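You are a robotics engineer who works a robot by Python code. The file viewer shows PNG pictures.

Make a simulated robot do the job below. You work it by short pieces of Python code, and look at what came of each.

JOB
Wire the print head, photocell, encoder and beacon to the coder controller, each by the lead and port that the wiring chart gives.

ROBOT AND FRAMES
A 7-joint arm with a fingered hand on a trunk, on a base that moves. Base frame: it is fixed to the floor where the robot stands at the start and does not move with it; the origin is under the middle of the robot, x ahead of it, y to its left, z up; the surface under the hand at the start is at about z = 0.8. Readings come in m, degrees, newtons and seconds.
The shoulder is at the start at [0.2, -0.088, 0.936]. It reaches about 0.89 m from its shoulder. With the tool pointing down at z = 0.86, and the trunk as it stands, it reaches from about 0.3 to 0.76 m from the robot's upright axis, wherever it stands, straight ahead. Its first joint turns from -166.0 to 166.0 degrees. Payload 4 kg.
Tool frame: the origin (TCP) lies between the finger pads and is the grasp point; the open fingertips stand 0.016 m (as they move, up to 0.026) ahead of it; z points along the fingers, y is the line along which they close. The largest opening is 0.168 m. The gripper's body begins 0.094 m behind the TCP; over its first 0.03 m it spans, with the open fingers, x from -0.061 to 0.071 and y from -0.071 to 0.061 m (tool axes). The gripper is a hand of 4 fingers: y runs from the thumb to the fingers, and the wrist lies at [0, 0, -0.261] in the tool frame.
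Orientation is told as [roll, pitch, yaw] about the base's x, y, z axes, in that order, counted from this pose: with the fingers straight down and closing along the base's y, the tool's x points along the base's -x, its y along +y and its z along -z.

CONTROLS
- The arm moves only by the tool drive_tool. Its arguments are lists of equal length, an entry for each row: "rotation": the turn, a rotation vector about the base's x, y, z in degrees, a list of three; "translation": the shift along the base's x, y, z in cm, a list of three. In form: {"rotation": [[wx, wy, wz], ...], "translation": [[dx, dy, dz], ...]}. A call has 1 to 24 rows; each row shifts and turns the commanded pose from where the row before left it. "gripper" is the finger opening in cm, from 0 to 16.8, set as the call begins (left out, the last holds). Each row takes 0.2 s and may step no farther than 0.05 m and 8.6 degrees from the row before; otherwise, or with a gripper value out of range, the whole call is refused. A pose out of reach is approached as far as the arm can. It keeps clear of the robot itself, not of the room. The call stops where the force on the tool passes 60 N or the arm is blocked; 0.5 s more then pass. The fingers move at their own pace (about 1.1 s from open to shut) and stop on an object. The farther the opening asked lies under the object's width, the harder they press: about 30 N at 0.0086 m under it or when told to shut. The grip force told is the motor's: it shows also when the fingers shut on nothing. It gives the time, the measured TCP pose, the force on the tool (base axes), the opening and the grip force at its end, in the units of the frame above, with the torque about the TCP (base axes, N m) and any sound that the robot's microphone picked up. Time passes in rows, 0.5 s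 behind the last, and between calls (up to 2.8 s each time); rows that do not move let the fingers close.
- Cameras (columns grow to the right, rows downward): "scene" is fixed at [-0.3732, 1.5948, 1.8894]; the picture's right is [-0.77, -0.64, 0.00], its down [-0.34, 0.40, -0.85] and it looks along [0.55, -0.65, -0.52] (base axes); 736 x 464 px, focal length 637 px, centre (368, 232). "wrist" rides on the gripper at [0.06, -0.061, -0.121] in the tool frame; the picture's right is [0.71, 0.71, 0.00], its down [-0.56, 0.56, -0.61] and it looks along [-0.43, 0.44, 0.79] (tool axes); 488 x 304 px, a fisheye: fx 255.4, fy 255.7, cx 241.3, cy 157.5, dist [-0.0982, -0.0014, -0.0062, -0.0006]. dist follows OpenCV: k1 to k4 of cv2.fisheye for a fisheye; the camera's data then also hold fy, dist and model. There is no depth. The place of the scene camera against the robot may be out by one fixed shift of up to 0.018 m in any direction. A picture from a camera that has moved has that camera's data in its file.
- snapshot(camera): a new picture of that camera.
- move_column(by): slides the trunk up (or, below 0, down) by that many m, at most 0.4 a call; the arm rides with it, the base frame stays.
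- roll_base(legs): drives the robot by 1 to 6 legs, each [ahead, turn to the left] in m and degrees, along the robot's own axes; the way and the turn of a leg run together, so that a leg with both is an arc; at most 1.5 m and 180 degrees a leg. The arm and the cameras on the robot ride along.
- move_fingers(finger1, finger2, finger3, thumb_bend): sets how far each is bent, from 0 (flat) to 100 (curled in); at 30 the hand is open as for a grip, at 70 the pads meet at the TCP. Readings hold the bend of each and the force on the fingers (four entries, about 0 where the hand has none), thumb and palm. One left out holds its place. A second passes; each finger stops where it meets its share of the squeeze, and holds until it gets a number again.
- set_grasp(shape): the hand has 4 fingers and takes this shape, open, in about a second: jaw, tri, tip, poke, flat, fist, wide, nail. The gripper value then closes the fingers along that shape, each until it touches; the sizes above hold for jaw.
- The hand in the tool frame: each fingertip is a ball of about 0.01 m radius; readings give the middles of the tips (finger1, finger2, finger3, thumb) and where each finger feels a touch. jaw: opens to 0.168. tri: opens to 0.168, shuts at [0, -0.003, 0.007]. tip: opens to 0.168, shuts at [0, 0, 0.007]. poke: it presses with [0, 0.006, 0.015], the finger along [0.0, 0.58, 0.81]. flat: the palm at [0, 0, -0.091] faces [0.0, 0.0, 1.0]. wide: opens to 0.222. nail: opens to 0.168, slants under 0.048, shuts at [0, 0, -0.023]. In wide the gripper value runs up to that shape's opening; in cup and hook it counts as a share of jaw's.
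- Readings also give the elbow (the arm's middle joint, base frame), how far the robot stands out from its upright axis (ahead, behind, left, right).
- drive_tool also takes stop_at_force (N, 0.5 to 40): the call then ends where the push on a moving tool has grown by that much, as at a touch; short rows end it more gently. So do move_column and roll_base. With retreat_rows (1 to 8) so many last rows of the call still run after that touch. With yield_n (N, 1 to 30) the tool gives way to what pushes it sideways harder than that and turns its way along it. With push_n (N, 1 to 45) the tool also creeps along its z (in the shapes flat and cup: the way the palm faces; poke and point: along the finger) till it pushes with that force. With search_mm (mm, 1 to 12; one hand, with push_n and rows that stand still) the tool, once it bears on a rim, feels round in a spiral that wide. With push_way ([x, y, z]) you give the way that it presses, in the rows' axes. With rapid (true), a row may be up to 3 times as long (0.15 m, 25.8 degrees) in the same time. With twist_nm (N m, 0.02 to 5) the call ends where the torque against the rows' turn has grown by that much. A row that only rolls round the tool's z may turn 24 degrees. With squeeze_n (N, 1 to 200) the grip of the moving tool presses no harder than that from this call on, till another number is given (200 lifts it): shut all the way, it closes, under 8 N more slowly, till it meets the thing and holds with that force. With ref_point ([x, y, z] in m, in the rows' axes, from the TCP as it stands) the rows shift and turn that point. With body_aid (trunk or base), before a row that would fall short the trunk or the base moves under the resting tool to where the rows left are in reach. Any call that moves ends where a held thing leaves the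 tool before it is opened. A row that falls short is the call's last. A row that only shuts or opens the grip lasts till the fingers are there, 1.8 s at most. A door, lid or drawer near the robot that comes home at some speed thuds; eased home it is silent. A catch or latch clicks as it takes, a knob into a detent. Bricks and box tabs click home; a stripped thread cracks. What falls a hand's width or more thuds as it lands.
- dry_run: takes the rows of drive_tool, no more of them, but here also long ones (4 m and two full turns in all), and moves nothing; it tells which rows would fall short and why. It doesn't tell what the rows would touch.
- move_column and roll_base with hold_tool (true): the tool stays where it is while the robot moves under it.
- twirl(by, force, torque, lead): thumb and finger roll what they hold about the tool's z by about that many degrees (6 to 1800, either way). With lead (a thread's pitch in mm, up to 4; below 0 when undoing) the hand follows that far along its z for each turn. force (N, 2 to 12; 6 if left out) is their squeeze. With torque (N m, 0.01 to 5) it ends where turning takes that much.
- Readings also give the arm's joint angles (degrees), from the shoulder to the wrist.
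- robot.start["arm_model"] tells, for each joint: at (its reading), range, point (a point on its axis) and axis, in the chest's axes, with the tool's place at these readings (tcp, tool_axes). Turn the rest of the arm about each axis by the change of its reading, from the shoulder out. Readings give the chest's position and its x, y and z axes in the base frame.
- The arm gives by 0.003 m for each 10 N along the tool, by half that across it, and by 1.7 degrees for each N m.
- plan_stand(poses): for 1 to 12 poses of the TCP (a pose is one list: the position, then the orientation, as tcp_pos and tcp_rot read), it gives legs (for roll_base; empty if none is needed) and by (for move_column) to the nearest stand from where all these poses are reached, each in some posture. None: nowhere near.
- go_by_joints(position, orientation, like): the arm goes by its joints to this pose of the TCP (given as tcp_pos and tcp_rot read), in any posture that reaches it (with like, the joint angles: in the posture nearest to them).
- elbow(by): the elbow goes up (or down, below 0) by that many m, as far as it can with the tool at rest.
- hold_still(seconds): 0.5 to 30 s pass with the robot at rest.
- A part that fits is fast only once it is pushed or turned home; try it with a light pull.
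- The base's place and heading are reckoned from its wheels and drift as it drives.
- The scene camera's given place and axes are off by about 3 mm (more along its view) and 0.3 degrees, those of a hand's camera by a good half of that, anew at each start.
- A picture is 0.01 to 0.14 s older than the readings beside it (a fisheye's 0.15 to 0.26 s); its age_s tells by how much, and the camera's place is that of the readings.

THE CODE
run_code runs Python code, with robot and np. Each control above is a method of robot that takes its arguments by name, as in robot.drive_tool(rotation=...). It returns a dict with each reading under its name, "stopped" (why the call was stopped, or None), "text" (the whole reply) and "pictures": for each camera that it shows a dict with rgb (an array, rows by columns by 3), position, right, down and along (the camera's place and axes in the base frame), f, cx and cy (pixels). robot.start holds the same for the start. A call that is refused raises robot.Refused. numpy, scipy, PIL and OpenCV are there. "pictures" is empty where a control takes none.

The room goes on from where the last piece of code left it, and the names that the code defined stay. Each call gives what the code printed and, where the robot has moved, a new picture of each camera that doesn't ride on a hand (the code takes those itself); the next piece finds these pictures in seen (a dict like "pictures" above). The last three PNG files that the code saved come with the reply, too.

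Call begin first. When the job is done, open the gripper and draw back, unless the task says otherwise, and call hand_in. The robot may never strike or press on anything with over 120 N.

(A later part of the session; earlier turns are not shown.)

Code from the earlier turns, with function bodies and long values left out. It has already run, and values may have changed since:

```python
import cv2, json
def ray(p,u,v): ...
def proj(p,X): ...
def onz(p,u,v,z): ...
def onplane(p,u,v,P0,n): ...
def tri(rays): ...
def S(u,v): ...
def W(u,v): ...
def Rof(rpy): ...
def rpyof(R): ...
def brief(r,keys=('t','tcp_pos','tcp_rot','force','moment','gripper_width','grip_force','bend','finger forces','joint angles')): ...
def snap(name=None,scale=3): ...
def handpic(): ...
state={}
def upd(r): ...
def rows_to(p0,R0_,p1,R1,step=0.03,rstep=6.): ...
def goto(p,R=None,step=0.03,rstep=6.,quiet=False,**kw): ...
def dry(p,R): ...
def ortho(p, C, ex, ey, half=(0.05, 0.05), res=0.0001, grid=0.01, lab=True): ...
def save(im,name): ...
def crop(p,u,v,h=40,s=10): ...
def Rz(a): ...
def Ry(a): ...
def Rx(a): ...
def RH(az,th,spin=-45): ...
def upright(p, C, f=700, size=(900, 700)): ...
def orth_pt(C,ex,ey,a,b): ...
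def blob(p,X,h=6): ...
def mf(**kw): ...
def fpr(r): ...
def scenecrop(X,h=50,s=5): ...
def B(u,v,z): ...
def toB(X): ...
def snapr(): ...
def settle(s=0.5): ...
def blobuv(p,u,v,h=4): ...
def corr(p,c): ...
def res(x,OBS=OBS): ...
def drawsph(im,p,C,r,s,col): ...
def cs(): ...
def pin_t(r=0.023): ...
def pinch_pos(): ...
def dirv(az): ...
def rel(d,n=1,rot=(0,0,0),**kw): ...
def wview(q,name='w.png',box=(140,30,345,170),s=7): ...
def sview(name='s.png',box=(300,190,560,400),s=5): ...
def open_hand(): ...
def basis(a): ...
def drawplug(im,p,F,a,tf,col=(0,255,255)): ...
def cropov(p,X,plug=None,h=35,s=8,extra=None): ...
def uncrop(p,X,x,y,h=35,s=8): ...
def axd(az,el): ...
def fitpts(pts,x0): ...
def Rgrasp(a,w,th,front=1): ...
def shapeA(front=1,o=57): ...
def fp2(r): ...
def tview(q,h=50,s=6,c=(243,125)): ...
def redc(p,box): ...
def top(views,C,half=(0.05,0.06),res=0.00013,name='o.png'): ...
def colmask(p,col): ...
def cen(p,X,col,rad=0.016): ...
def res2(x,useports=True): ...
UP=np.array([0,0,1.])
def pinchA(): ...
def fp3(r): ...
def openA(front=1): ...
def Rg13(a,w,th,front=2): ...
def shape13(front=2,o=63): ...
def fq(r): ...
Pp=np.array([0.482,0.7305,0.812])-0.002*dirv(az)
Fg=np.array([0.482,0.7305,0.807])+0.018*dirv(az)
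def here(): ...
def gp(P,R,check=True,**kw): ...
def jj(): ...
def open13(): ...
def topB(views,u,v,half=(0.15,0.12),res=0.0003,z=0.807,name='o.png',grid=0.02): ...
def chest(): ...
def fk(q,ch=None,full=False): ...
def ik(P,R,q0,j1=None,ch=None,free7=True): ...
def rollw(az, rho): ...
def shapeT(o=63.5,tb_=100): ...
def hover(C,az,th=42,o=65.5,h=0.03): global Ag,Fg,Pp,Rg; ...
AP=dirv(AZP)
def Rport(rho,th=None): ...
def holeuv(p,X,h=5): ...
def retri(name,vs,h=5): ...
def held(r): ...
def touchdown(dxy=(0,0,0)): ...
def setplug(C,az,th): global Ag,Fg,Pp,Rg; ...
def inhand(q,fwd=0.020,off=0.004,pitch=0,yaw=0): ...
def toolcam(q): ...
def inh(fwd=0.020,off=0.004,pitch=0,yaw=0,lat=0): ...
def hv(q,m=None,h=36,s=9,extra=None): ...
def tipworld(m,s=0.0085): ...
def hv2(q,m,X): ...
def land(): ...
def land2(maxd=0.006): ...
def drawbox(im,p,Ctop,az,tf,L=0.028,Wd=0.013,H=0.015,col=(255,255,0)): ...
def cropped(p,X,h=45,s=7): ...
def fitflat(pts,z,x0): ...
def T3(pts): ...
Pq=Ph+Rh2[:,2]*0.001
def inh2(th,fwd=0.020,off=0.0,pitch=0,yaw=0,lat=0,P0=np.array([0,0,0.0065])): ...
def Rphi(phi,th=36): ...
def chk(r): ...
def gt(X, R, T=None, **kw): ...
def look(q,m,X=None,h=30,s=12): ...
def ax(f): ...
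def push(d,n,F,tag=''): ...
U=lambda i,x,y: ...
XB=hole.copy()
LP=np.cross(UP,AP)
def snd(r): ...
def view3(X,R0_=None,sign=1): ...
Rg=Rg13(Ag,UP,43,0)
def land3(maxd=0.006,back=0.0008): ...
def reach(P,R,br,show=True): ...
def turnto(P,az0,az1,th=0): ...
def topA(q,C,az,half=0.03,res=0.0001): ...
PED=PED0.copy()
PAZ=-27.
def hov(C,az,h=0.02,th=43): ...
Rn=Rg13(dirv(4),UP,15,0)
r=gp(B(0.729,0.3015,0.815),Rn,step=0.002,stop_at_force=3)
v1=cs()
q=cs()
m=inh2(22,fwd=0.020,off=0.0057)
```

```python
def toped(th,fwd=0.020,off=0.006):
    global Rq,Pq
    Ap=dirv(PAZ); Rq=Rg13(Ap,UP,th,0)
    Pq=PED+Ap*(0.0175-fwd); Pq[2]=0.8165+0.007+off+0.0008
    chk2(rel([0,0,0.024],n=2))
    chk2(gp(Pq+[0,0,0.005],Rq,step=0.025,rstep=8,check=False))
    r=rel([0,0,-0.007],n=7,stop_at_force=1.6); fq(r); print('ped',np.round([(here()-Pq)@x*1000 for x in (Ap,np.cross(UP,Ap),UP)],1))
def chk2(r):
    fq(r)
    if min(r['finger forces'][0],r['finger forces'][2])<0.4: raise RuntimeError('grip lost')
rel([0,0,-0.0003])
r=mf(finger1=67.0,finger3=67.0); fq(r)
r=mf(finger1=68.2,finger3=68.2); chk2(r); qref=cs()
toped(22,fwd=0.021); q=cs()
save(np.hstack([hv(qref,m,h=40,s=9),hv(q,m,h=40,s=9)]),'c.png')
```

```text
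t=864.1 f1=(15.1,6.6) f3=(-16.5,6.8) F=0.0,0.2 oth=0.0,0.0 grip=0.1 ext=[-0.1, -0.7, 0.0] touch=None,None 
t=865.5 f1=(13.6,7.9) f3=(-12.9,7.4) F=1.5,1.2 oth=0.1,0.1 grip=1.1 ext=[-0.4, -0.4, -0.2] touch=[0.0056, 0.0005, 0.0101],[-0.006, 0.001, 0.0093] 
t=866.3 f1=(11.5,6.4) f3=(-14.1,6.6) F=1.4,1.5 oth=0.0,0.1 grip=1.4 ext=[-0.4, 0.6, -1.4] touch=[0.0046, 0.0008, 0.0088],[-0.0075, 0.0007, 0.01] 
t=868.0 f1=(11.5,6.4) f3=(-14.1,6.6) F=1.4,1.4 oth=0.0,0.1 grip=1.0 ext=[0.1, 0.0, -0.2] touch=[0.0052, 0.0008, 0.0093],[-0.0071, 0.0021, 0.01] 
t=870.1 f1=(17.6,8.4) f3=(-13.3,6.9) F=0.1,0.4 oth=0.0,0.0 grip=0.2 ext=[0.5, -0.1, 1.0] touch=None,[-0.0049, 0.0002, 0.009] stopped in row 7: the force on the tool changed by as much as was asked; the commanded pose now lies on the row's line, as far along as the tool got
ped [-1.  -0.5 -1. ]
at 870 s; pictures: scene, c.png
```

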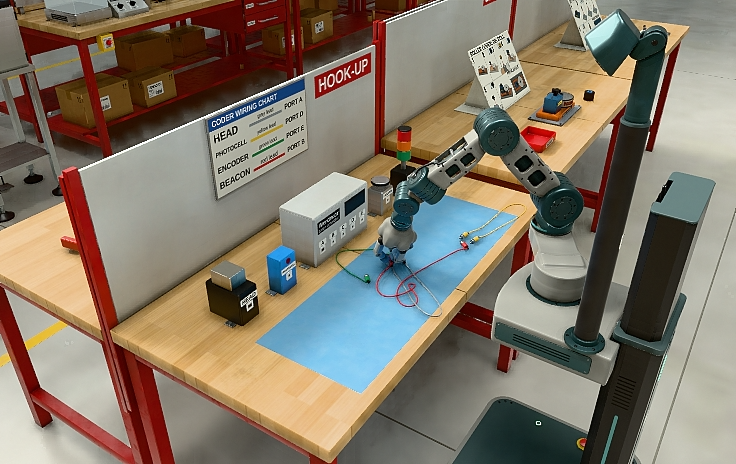

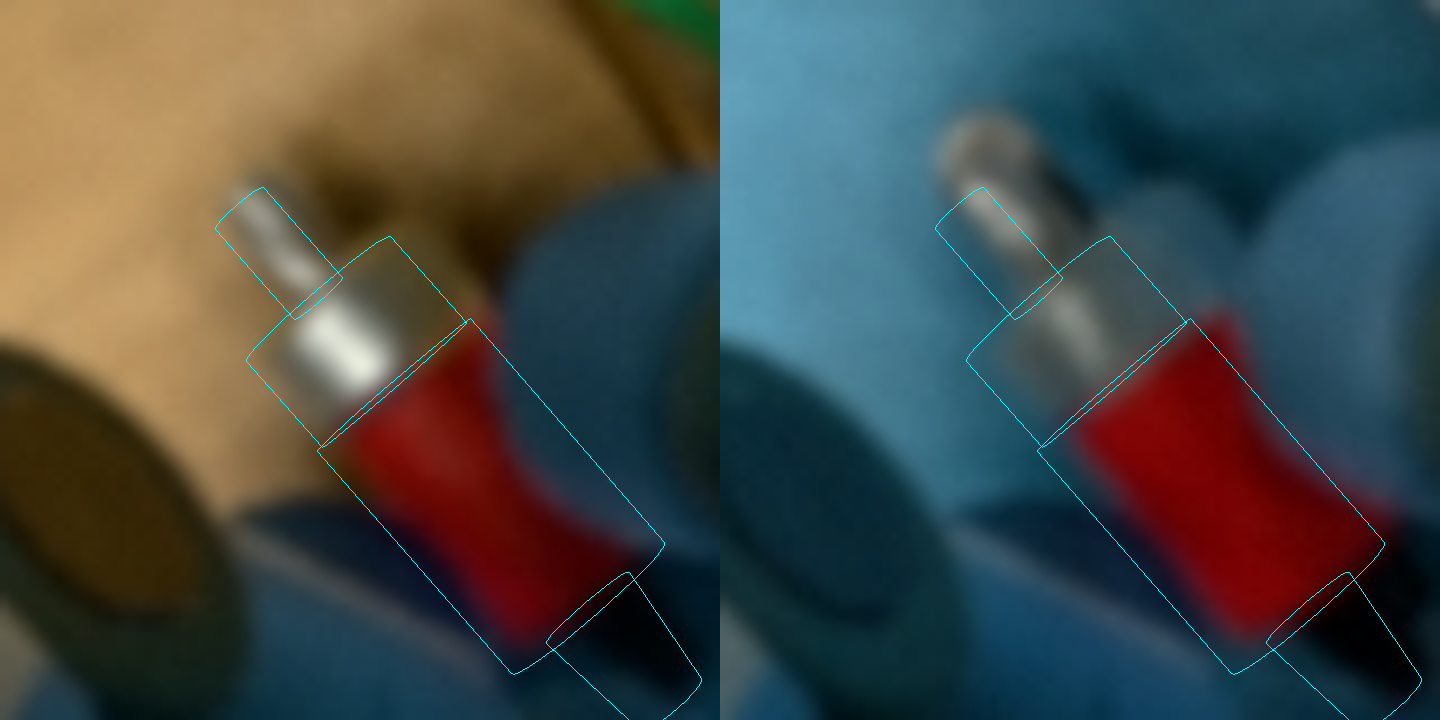

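```python
r=mf(finger1=66.0,finger3=66.0); fq(r); q1=cs()
Ap=dirv(PAZ); Lp=np.cross(UP,Ap)
def pedoff(): return np.round([(here()-PED-[0,0,0.007])@x*1000 for x in (Ap,Lp,UP)],1)
print(pedoff())
r=rel([0,0,-0.0048],n=4); fq(r); print(pedoff()); q2=cs()
m0=inh2(22,fwd=0.021,off=0.0)
save(np.hstack([hv(q1,m,h=40,s=9),hv(q2,m0,h=40,s=9)]),'c.png')
```

```text
t=871.4 f1=(18.2,7.0) f3=(-17.7,6.9) F=0.1,0.0 oth=0.0,0.0 grip=0.0 ext=[-0.4, -1.0, -0.5] touch=None,None 
[-4.4 -0.5  5.8]
t=872.5 f1=(18.2,7.0) f3=(-17.7,6.9) F=0.1,0.0 oth=0.0,0.0 grip=0.0 ext=[-0.2, 1.0, 0.9] touch=None,None 
[-4.  -0.4  0.5]
at 873 s; pictures: scene, c.png
```

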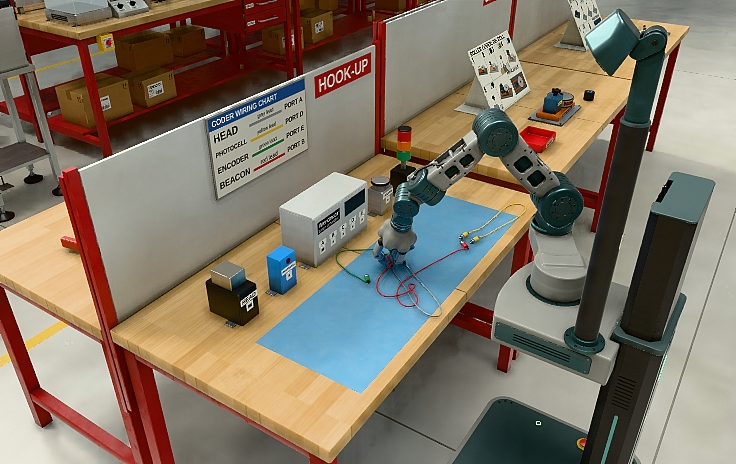

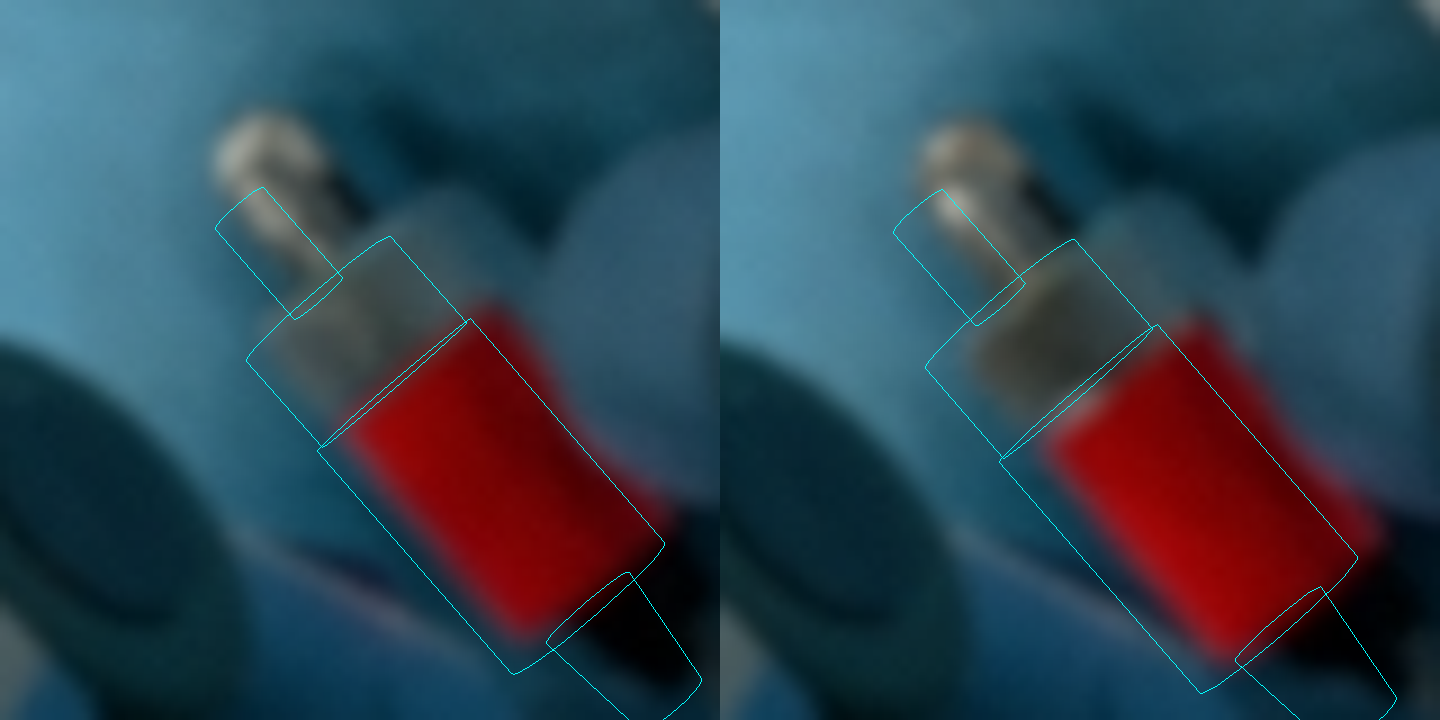

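```python
def pivot(deg,n=3,dz=0.):
    ax_=np.cross(UP,np.cross(state['R'][:,0],UP)); ax_/=np.linalg.norm(ax_)
    # positive deg = larger theta (tool z swings toward the plug's front)
    a_=np.cross(UP,ax_)
    rv=ax_*deg
    r=upd(robot.drive_tool(rotation=[list(rv/n)]*n,translation=[[0,0,dz*100/n]]*n,ref_point=list(state['R']@np.array([0,0,0.0068])))); return r
print(state['R'][:,0],Lp)
r=pivot(15,4,-0.0012); fq(r); print(pedoff(),np.degrees(np.arcsin(state['R'][:,2]@Ap))); q1=cs()
def tavg(n=4):
    T=[]
    for i in range(n):
        r=settle(); t=r.get('touch') or [None]*4
        if t[0] and t[2]: T.append(t[0]+t[2])
    fq(r); T=np.mean(T,0)*1000; print('touch mean',np.round(T,2)); return T
m0=inh2(37,fwd=0.021,off=0.0)
save(np.hstack([hv(q1,m0,h=40,s=9),hv(q1,None,h=40,s=9)]),'c.png')
```

```text
[-0.4555 -0.8902  0.007 ] [ 0.454  0.891 -0.   ]
t=873.8 f1=(18.2,7.0) f3=(-17.7,6.9) F=0.0,0.1 oth=0.0,0.0 grip=0.0 ext=[-0.1, -0.1, 0.0] touch=None,None 
[-4.9  0.  -0.4] 36.899759946132754
at 874 s; pictures: scene, c.png
```

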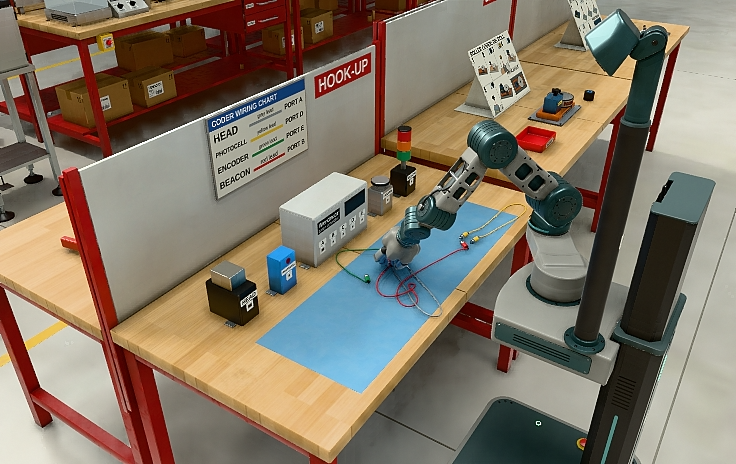

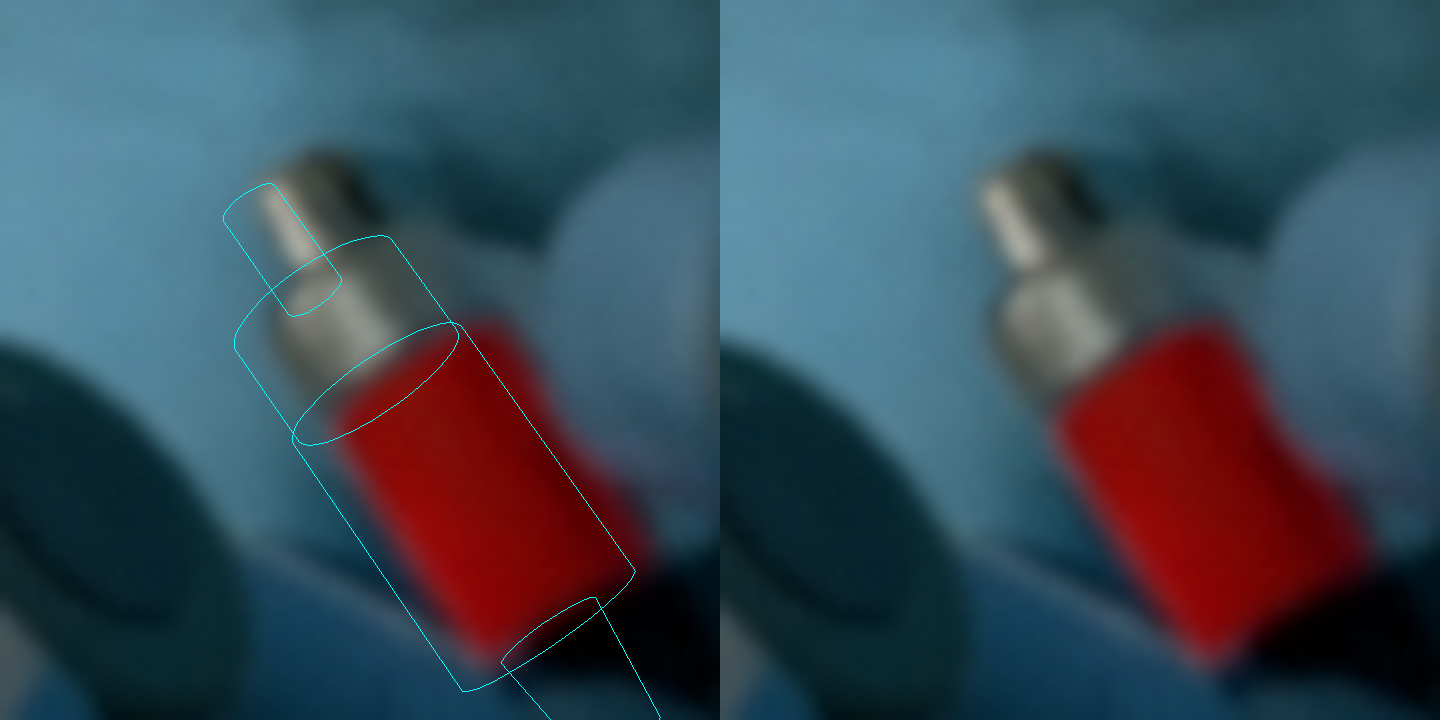

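```python
rel(-0.0005*Lp)
r=mf(finger1=68.2,finger3=68.2); fq(r); T=tavg(4); q1=cs()
def delta(T,th):
    t=np.radians(th); y=(T[1]+T[4])/2; z=(T[2]+T[5])/2-6.9
    return round(1.7*(y*np.sin(t)+z*np.cos(t)),2), round(-y*np.cos(t)+z*np.sin(t),2)
print('shallow by, axial',delta(T,37))
save(np.hstack([hv(q1,m0,h=40,s=9),hv(q1,None,h=40,s=9)]),'c.png')
```

```text
t=875.2 f1=(14.0,7.2) f3=(-14.5,8.1) F=4.7,4.4 oth=0.0,0.1 grip=4.6 ext=[0.7, 0.2, 0.3] touch=[0.0065, 0.0, 0.0071],[-0.0068, 0.0001, 0.0073] 
t=877.2 f1=(14.0,6.1) f3=(-15.5,6.3) F=4.2,4.1 oth=0.1,0.0 grip=4.1 ext=[-0.6, -0.4, -0.4] touch=[0.0075, -0.0005, 0.0067],[-0.007, -0.0001, 0.0068] 
touch mean [ 7.22 -0.38  6.98 -7.   -0.    6.75]
shallow by, axial (np.float64(-0.24), np.float64(0.13))
at 877 s; pictures: scene, c.png
```

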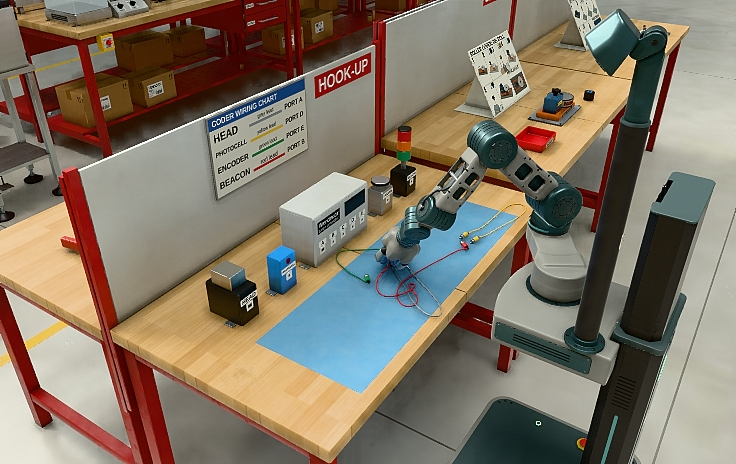

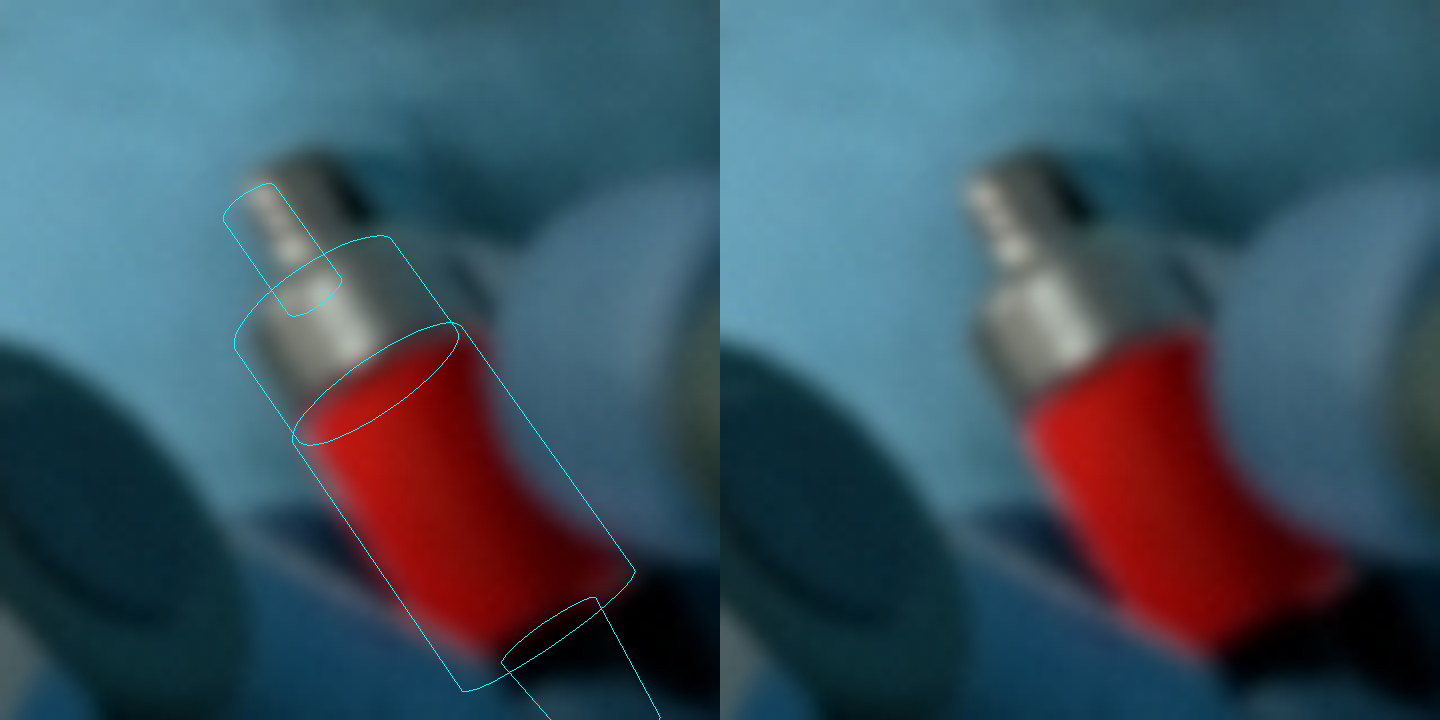

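```python
r=mf(finger1=69.2,finger3=69.2); fq(r); T=tavg(2); print(delta(T,37))
r=mf(finger1=72,finger3=72); fq(r); 
for i in range(4): fq(settle())
T=tavg(2); print(delta(T,37),state['r']['bend']); q1=cs()
save(np.hstack([hv(q1,m0,h=40,s=9),hv(q1,None,h=40,s=9)]),'c.png')
```

```text
t=878.1 f1=(14.2,9.7) f3=(-13.1,9.6) F=8.1,8.3 oth=0.0,0.0 grip=8.2 ext=[-1.5, 0.9, 2.4] touch=[0.0072, 0.0003, 0.009],[-0.0062, 0.0, 0.0094] 
t=879.1 f1=(14.2,9.7) f3=(-13.1,9.6) F=8.2,8.5 oth=0.0,0.0 grip=8.1 ext=[-0.6, 0.6, 2.4] touch=[0.0066, 0.0001, 0.0091],[-0.0058, 0.0, 0.0095] 
touch mean [ 7.1  -0.15  8.9  -5.9   0.25  9.3 ]
(np.float64(3.04), np.float64(1.28))
t=880.0 f1=(15.0,7.9) f3=(-13.6,8.1) F=6.7,6.9 oth=0.1,0.1 grip=6.2 ext=[0.0, 0.6, 1.9] touch=[0.0063, -0.0001, 0.0092],[-0.0064, -0.0006, 0.0086] 
t=880.5 f1=(15.0,7.9) f3=(-13.6,8.1) F=6.7,6.8 oth=0.0,0.0 grip=6.6 ext=[-0.1, -0.4, 2.7] touch=[0.0069, -0.0007, 0.0083],[-0.0068, -0.0006, 0.0085] 
t=881.0 f1=(15.0,7.9) f3=(-13.6,8.1) F=6.7,6.7 oth=0.1,0.0 grip=7.6 ext=[0.5, -0.5, 1.0] touch=[0.0071, -0.0002, 0.0079],[-0.0066, 0.0004, 0.0079] 
t=881.5 f1=(15.0,7.9) f3=(-13.6,8.1) F=6.7,6.8 oth=0.0,0.1 grip=6.7 ext=[-1.0, 0.1, 1.5] touch=[0.0075, -0.0002, 0.0077],[-0.0069, -0.0005, 0.008] 
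t=882.0 f1=(15.0,7.9) f3=(-13.6,8.1) F=6.7,6.8 oth=0.0,0.1 grip=6.6 ext=[-0.5, 0.8, 2.2] touch=[0.0068, -0.0002, 0.0088],[-0.007, 0.0002, 0.0079] 
t=883.1 f1=(15.0,7.9) f3=(-13.6,8.1) F=6.6,6.8 oth=0.1,0.1 grip=7.1 ext=[0.1, 0.6, 1.2] touch=[0.0064, -0.0003, 0.0079],[-0.0066, -0.0006, 0.008] 
touch mean [ 7.   -0.05  7.75 -6.45 -0.45  8.2 ]
(np.float64(1.2), np.float64(0.85)) [67.0, 100.0, 67.0, 99.0]
at 883 s; pictures: scene, c.png
```

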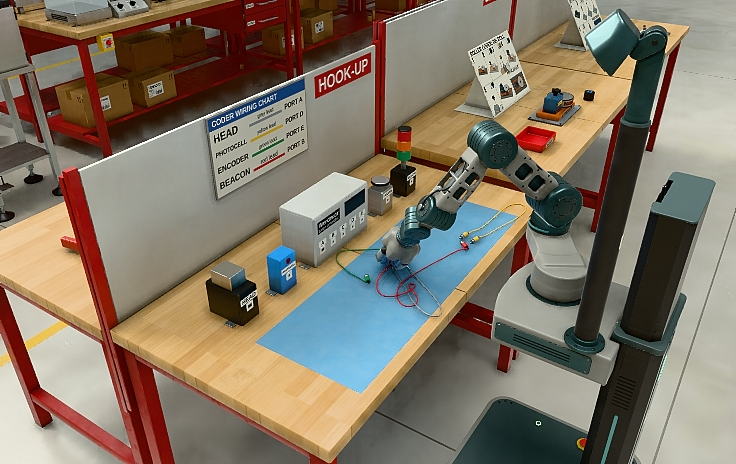

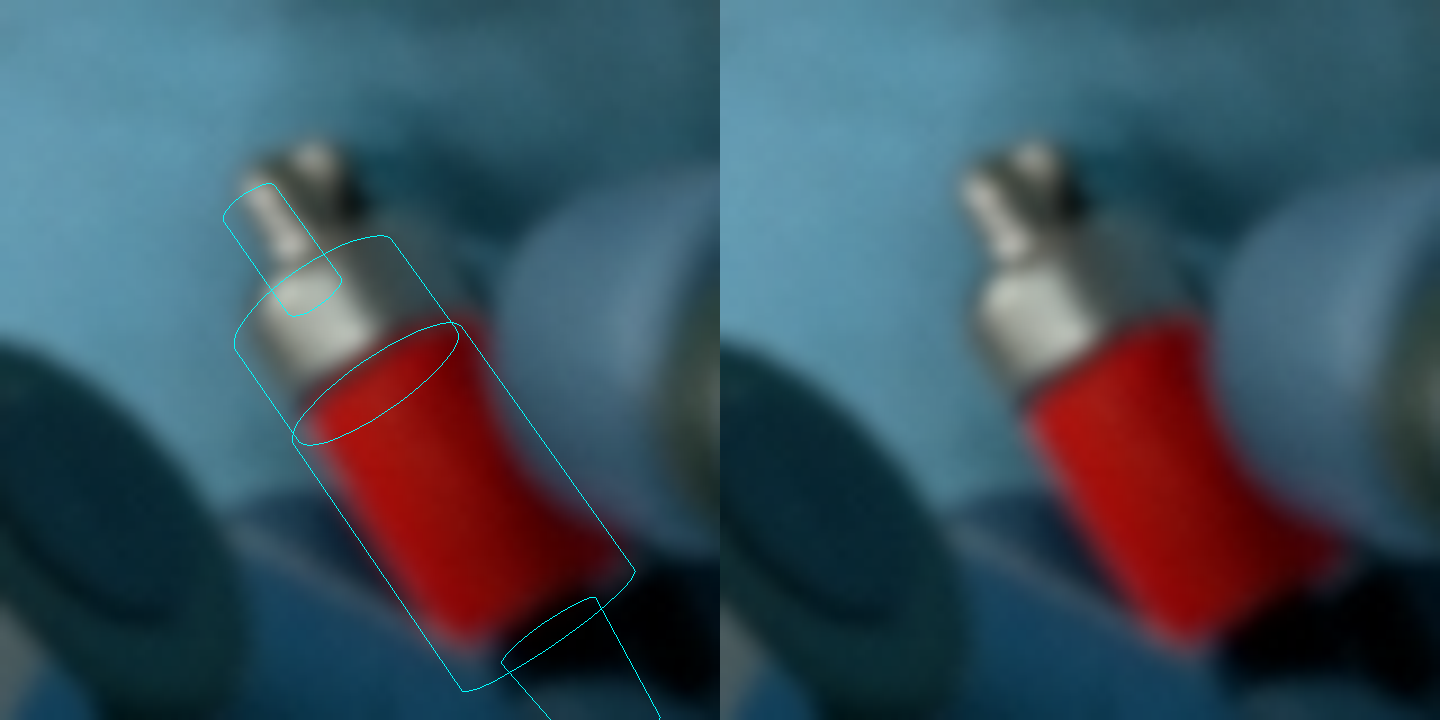

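```python
def tavg(n=4,th=37):
    T=[]
    for i in range(n):
        r=settle(); t=r.get('touch') or [None]*4
        if t[0] and t[2]: T.append(t[0]+t[2])
    fq(r); T=np.mean(T,0)*1000; f=np.array(r['fingertips'])*1000; z0=(f[0,2]+f[2,2])/2
    t=np.radians(th); y=(T[1]+T[4])/2; z=(T[2]+T[5])/2
    print('touch mean',np.round(T,2),'tipz',round(z0,1),'shallow~',round(1.7*(y*np.sin(t)+(z-z0)*np.cos(t)),1)); return T
r=mf(finger1=69.2,finger3=69.2); fq(r)
chk(rel([0,0,0.004],n=2)); chk(rel([0,0,0.02],n=3)); T=tavg(3); q0_=cs()
P0=np.array([0,0,(T[2]+T[5])/2000])
m=inh2(37,fwd=0.0215,P0=P0); Tt=m[0]+0.0085*m[1]
RB=Rport(0,37)
chk(gt(XB-0.05*AP,RB,step=0.02)); chk(gt(XB-0.009*AP,RB,step=0.01)); settle(); q=cs(); jj()
print('tip-hole',ax((state['p']+state['R']@Tt-XB)*1000))
save(np.hstack([hv(q0_,m,h=40,s=9),hv(q,m,h=40,s=9,extra=[Tt+0.009*m[1]])]),'c.png')
```

```text
t=883.9 f1=(13.0,7.0) f3=(-14.7,7.1) F=7.0,7.0 oth=0.0,0.0 grip=7.2 ext=[-1.0, 0.2, -0.3] touch=[0.0062, 0.0001, 0.0068],[-0.0068, -0.0002, 0.0069] 
t=884.7 f1=(13.0,7.0) f3=(-14.7,7.1) F=7.0,7.1 oth=0.0,0.1 grip=6.8 ext=[-1.0, 0.5, -0.7] touch=[0.0056, -0.0005, 0.0081],[-0.0066, -0.0002, 0.0072] 
t=885.7 f1=(13.0,7.0) f3=(-14.7,7.1) F=7.1,7.2 oth=0.0,0.0 grip=6.8 ext=[-0.4, -0.1, -0.9] touch=[0.0053, 0.0, 0.0085],[-0.0083, 0.0008, 0.0072] 
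t=887.2 f1=(13.0,7.0) f3=(-14.7,7.1) F=7.1,7.1 oth=0.2,0.0 grip=6.6 ext=[-0.5, -0.1, -0.3] touch=[0.0062, 0.0001, 0.0084],[-0.0066, -0.0004, 0.0068] 
touch mean [ 6.07  0.13  8.1  -6.63  0.17  7.23] tipz 7.0 shallow~ 1.0
t=888.9 f1=(13.0,7.0) f3=(-14.7,7.1) F=7.0,7.1 oth=0.0,0.0 grip=6.5 ext=[-0.1, 0.5, -0.6] touch=[0.0058, 0.0005, 0.008],[-0.0073, 0.0005, 0.0071] 
t=890.4 f1=(13.0,7.0) f3=(-14.7,7.1) F=7.0,7.0 oth=0.0,0.0 grip=7.6 ext=[-0.2, -0.4, 0.5] touch=[0.0056, -0.0001, 0.0077],[-0.0089, -0.0009, 0.0063] 
J [53.5, -85.2, 38.3, 99.7, 18.2, 8.5, -157.1] elbow [0.3525, 0.2874, 1.248] pinchB [0.741  0.3408 0.8473]
tip-hole [-8.46 -1.48 -1.74]
at 891 s; pictures: scene, c.png
```

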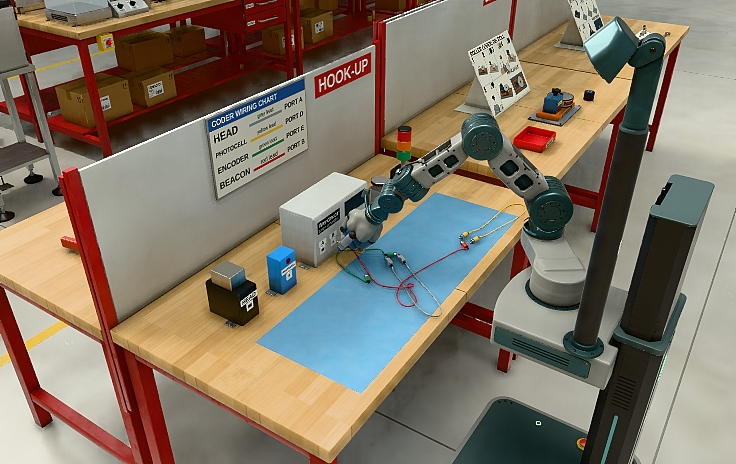

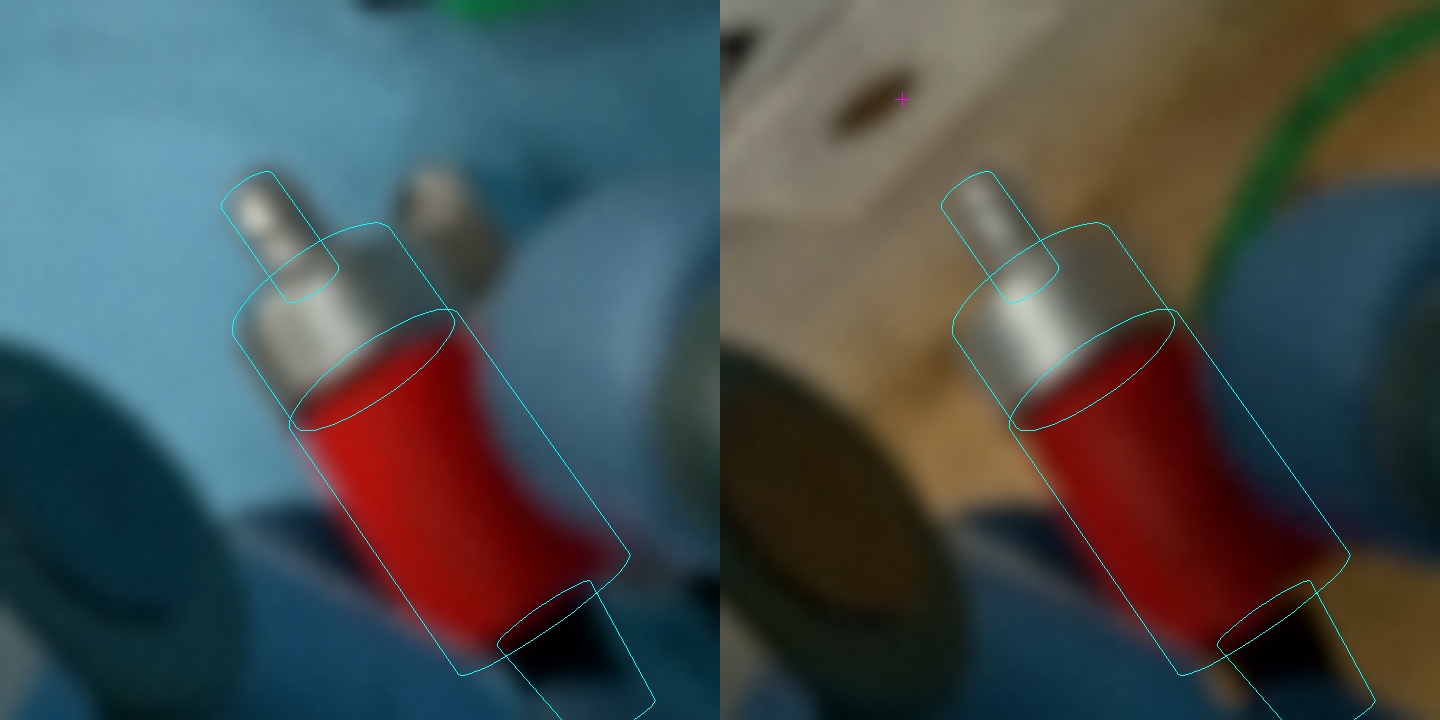

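```python
def relT(d,rot=(0,0,0),n=2,**kw):
    return upd(robot.drive_tool(rotation=[list(np.array(rot,float)/n)]*n,translation=[list(np.array(d)*100/n)]*n,ref_point=list(state['R']@Tt),**kw))
relT(0.0013*LP+0.0016*UP+0.0055*AP,rot=(0,0,1.8),n=3); r=settle(); fq(r); q=cs()
print('tip-hole',ax((state['p']+state['R']@Tt-XB)*1000))
def lk(q,d=0.004,h=24,s=15):
    c=toolcam(q); return np.hstack([cropov(c,Tt,m,h=h,s=s,extra=[Tt+d*m[1]]),cropov(c,Tt,None,h=h,s=s)])
save(lk(q),'c.png')
```

```text
t=892.2 f1=(13.0,7.0) f3=(-14.7,7.1) F=7.2,7.1 oth=0.0,0.0 grip=7.0 ext=[-0.1, -0.5, -0.2] touch=[0.0062, 0.0002, 0.0087],[-0.0074, -0.0002, 0.0072] 
tip-hole [-3.71 -0.39  1.39]
at 892 s; pictures: scene, c.png
```

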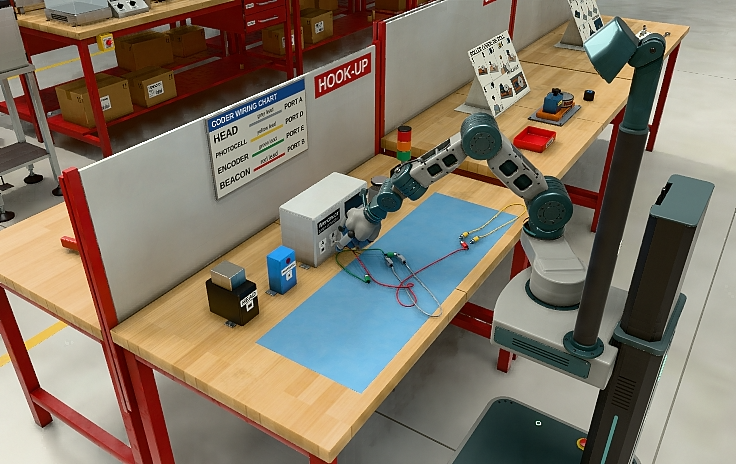

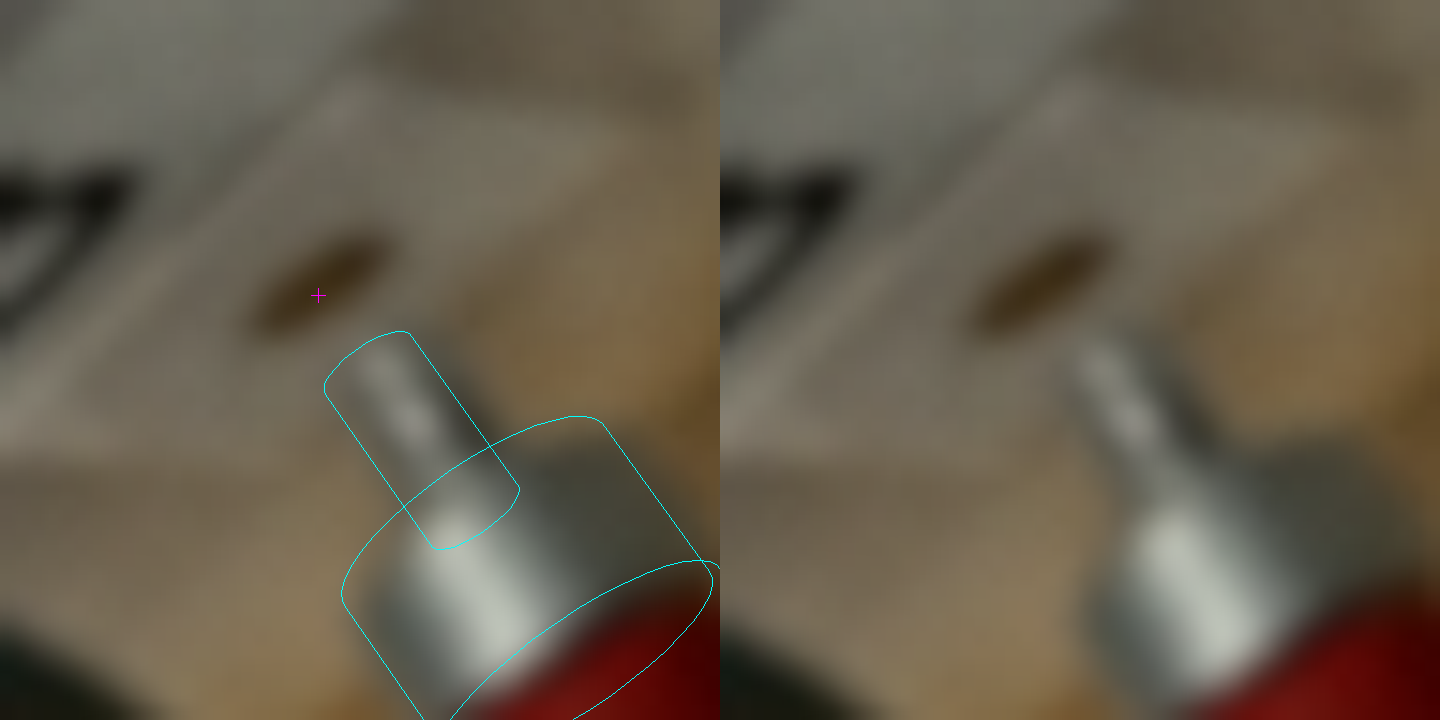

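```python
rel(0.0004*LP+0.002*AP,n=1)
def steps(n,d=0.0007,Fmax=5,show=True):
    for i in range(n):
        r=rel(d*AP,n=1); F=ax(r['force']); t=r.get('touch') or [None]*4
        print(i,ax((state['p']+state['R']@Tt-XB)*1000),F,r['finger forces'][0],r['finger forces'][2],t[0],t[2],[s for s in snd(r) if not s.startswith('joints allow')])
        if abs(F[0])>Fmax or r['stopped']: break
    return r
r=steps(9,Fmax=4.5); r=settle(); print(ax(r['mean force'])); q=cs()
save(lk(q,h=36,s=10),'c.png')
```

```text
0 [ 0.04 -0.26  1.09] [ 0.62  0.93 -1.3 ] 7.1 7.1 [0.0058, 0.0003, 0.0086] [-0.0081, -0.0001, 0.0075] []
1 [-0.38  0.4   0.89] [-0.6   0.07  0.1 ] 7.0 7.0 [0.0062, 0.0003, 0.0074] [-0.007, -0.0001, 0.0066] []
2 [-0.04 -0.04  0.69] [ 0.14  0.29 -0.9 ] 7.1 7.1 [0.0065, 0.0002, 0.0075] [-0.0078, 0.0001, 0.0068] []
3 [1.27 0.7  0.49] [ 0.25  0.37 -0.4 ] 7.0 7.2 [0.0063, 0.0003, 0.008] [-0.0083, -0.0006, 0.0077] []
4 [1.17 0.71 0.49] [-1.22 -0.05 -0.6 ] 7.0 7.2 [0.0067, 0.0002, 0.0076] [-0.0073, 0.0001, 0.0072] []
5 [ 2.38 -0.05  0.29] [-0.05  0.41  0.4 ] 7.0 7.3 [0.0059, 0.0005, 0.0084] [-0.0077, 0.0003, 0.0074] []
6 [1.81 0.23 1.39] [-2.84  1.46 -0.5 ] 5.6 6.6 [0.0083, 0.0005, 0.0078] [-0.0062, -0.0001, 0.0079] []
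7 [ 3.13 -0.54  0.19] [-2.16 -1.14 -0.2 ] 4.2 4.1 [0.0062, 0.0004, 0.0088] [-0.0082, 0.0002, 0.0068] []
8 [ 3.61 -0.7   0.19] [-4.5   0.26 -0.1 ] 7.9 8.1 [0.0045, 0.0004, 0.0071] [-0.008, -0.0009, 0.0068] []
[-3.19  0.02 -0.23]
at 898 s; pictures: scene, c.png
```

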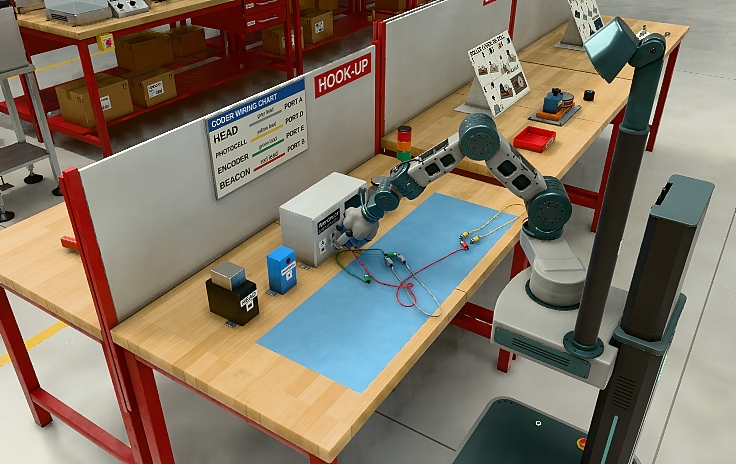

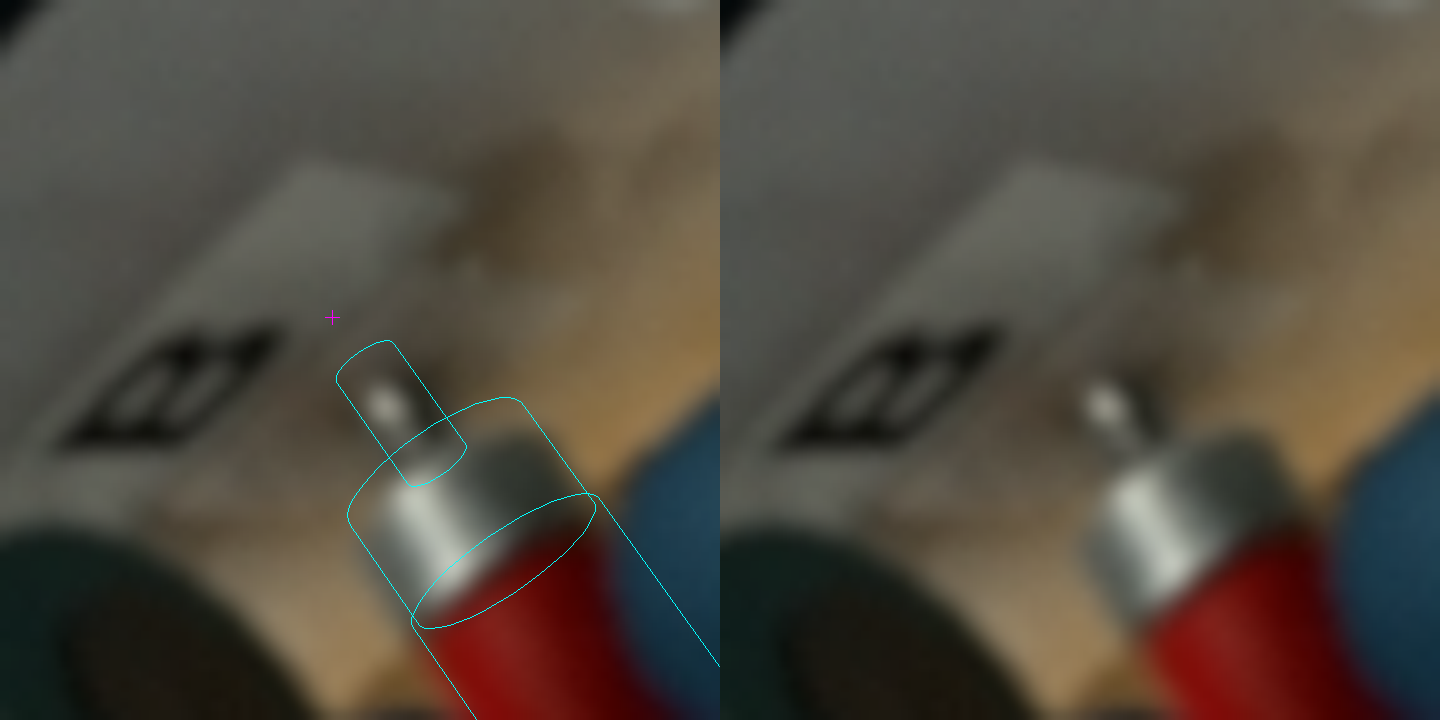

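```python
for i in range(3):
    r=settle(); print(ax(r['mean force']),r['bend'],end=' '); fq(r)
q0_=cs()
for d in [(0.7,0),(-0.7,0.7),(-0.7,-0.7),(0.7,-0.7),(0,0.7)]:
    r=rel((d[0]*LP+d[1]*UP)/1000+0.0002*AP,n=1); r=settle(); print(d,ax((state['p']+state['R']@Tt-XB)*1000),ax(r['mean force']),end=' '); fq(r)
q=cs()
save(np.hstack([lk(q0_,h=36,s=10)[:,:720],lk(q,h=36,s=10)[:,:720]]),'c.png')
```

```text
[-3.62 -0.72 -0.06] [68.0, 100.0, 67.0, 99.0] t=898.6 f1=(12.0,7.2) f3=(-14.8,8.4) F=8.0,7.9 oth=0.0,0.1 grip=8.4 ext=[-3.3, -1.2, -0.7] touch=[0.005, 0.0001, 0.0062],[-0.0081, -0.0002, 0.0068] 
[-3.45 -0.25 -0.12] [68.0, 100.0, 67.0, 99.0] t=899.1 f1=(12.0,7.2) f3=(-14.8,8.4) F=8.1,8.0 oth=0.1,0.0 grip=7.7 ext=[-3.2, -1.0, -0.1] touch=[0.0058, -0.0002, 0.0067],[-0.0079, 0.0002, 0.0072] 
[-2.95  0.25 -0.42] [68.0, 100.0, 67.0, 99.0] t=899.6 f1=(12.0,7.2) f3=(-14.8,8.4) F=8.0,8.0 oth=0.0,0.0 grip=8.2 ext=[-3.2, -0.6, 0.4] touch=[0.0053, -0.0003, 0.0073],[-0.0073, -0.0004, 0.0067] 
(0.7, 0) [ 3.56 -0.24  0.19] [-3.4  -0.17 -0.45] t=900.6 f1=(12.0,7.2) f3=(-14.8,8.4) F=8.3,7.8 oth=0.0,0.0 grip=8.0 ext=[-2.3, -1.1, -0.1] touch=[0.0051, -0.0001, 0.0081],[-0.0084, -0.0004, 0.007] 
(-0.7, 0.7) [4.23 1.17 2.23] [-3.   -0.42 -0.59] t=901.6 f1=(12.0,7.2) f3=(-14.8,8.4) F=8.2,7.9 oth=0.1,0.0 grip=8.2 ext=[-3.2, -1.6, -0.3] touch=[0.0043, -0.0003, 0.0071],[-0.0076, 0.0, 0.0071] 
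(-0.7, -0.7) [4.32 1.06 2.03] [-3.83 -0.08 -0.52] t=902.4 f1=(12.0,7.2) f3=(-14.8,8.4) F=8.1,8.0 oth=0.1,0.0 grip=8.6 ext=[-4.2, -1.0, -1.0] touch=[0.0053, 0.0005, 0.0067],[-0.0076, 0.0004, 0.0071] 
(0.7, -0.7) [ 3.43 -0.42  0.59] [-3.87 -0.19 -0.23] t=903.3 f1=(12.0,7.2) f3=(-14.8,8.4) F=8.2,8.0 oth=0.1,0.0 grip=8.4 ext=[-3.7, 0.6, -0.3] touch=[0.0044, 0.0, 0.0064],[-0.0078, -0.0001, 0.0074] 
(0, 0.7) [ 3.43 -0.42  0.59] [-3.71  0.01 -0.78] t=904.1 f1=(12.0,7.2) f3=(-14.8,8.4) F=8.1,8.0 oth=0.0,0.0 grip=7.7 ext=[-4.0, -1.2, -0.3] touch=[0.0041, -0.0005, 0.0061],[-0.0079, -0.0002, 0.0074]
at 904 s; pictures: scene, c.png
```

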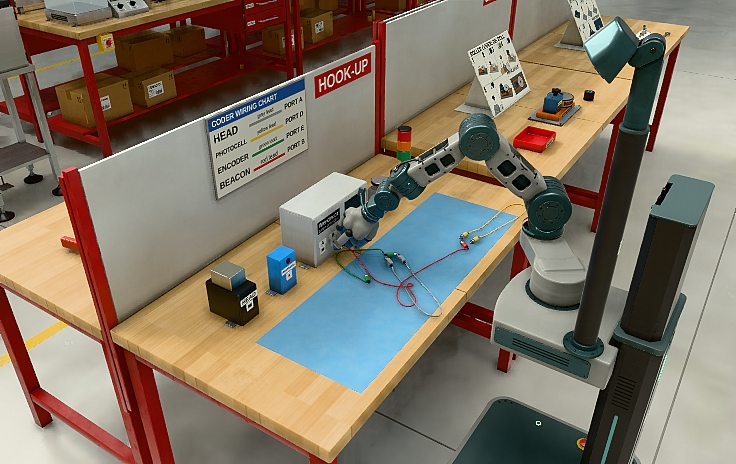

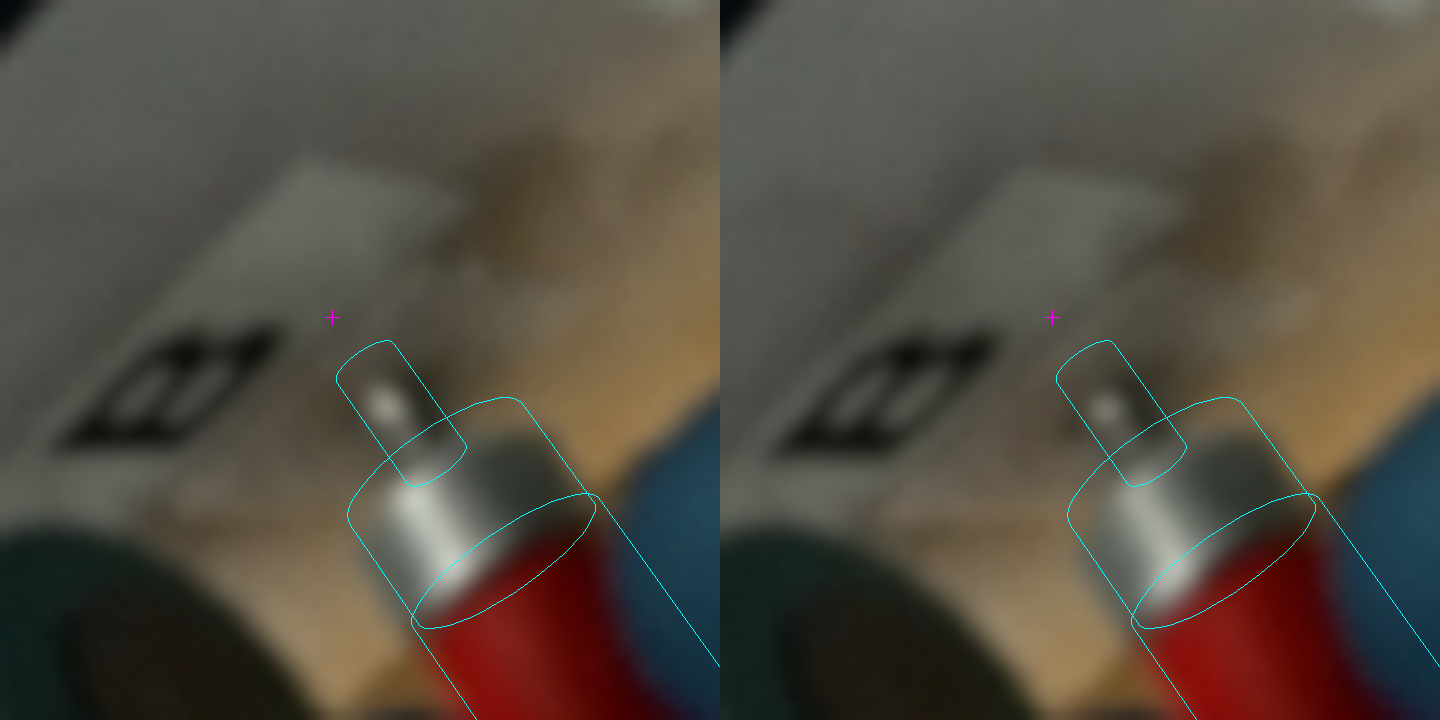

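```python
r=steps(6,d=0.0005,Fmax=7); r=settle(); print(ax(r['mean force'])); q=cs()
save(lk(q,h=36,s=10),'c.png')
```

```text
0 [ 3.43 -0.42  0.59] [-3.98  0.4  -0.6 ] 8.0 8.0 [0.005, 0.0, 0.0064] [-0.0076, 0.0001, 0.0068] []
1 [ 3.88 -0.08  0.49] [-4.38 -0.36 -0.5 ] 8.5 8.0 [0.0046, -0.0002, 0.008] [-0.0071, -0.0005, 0.0072] []
2 [ 4.4  -0.75  0.69] [-5.26 -0.15  0.2 ] 8.4 8.2 [0.0054, -0.0001, 0.0075] [-0.0083, 0.0003, 0.0068] []
3 [ 4.5  -0.77  0.69] [-6.38  0.6  -0.2 ] 8.5 8.2 [0.0044, 0.0003, 0.0076] [-0.0084, 0.0007, 0.0074] []
4 [ 4.55 -0.37  0.59] [-5.04 -0.78  0.5 ] 8.6 8.0 [0.0051, 0.0005, 0.0084] [-0.0073, 0.0001, 0.0073] []
5 [6.75 1.27 1.27] [-6.3  -0.42  0.2 ] 8.8 8.1 [0.0049, -0.0002, 0.0077] [-0.0084, 0.0002, 0.0072] []
[-6.47 -0.79 -0.27]
at 907 s; pictures: scene, c.png
```

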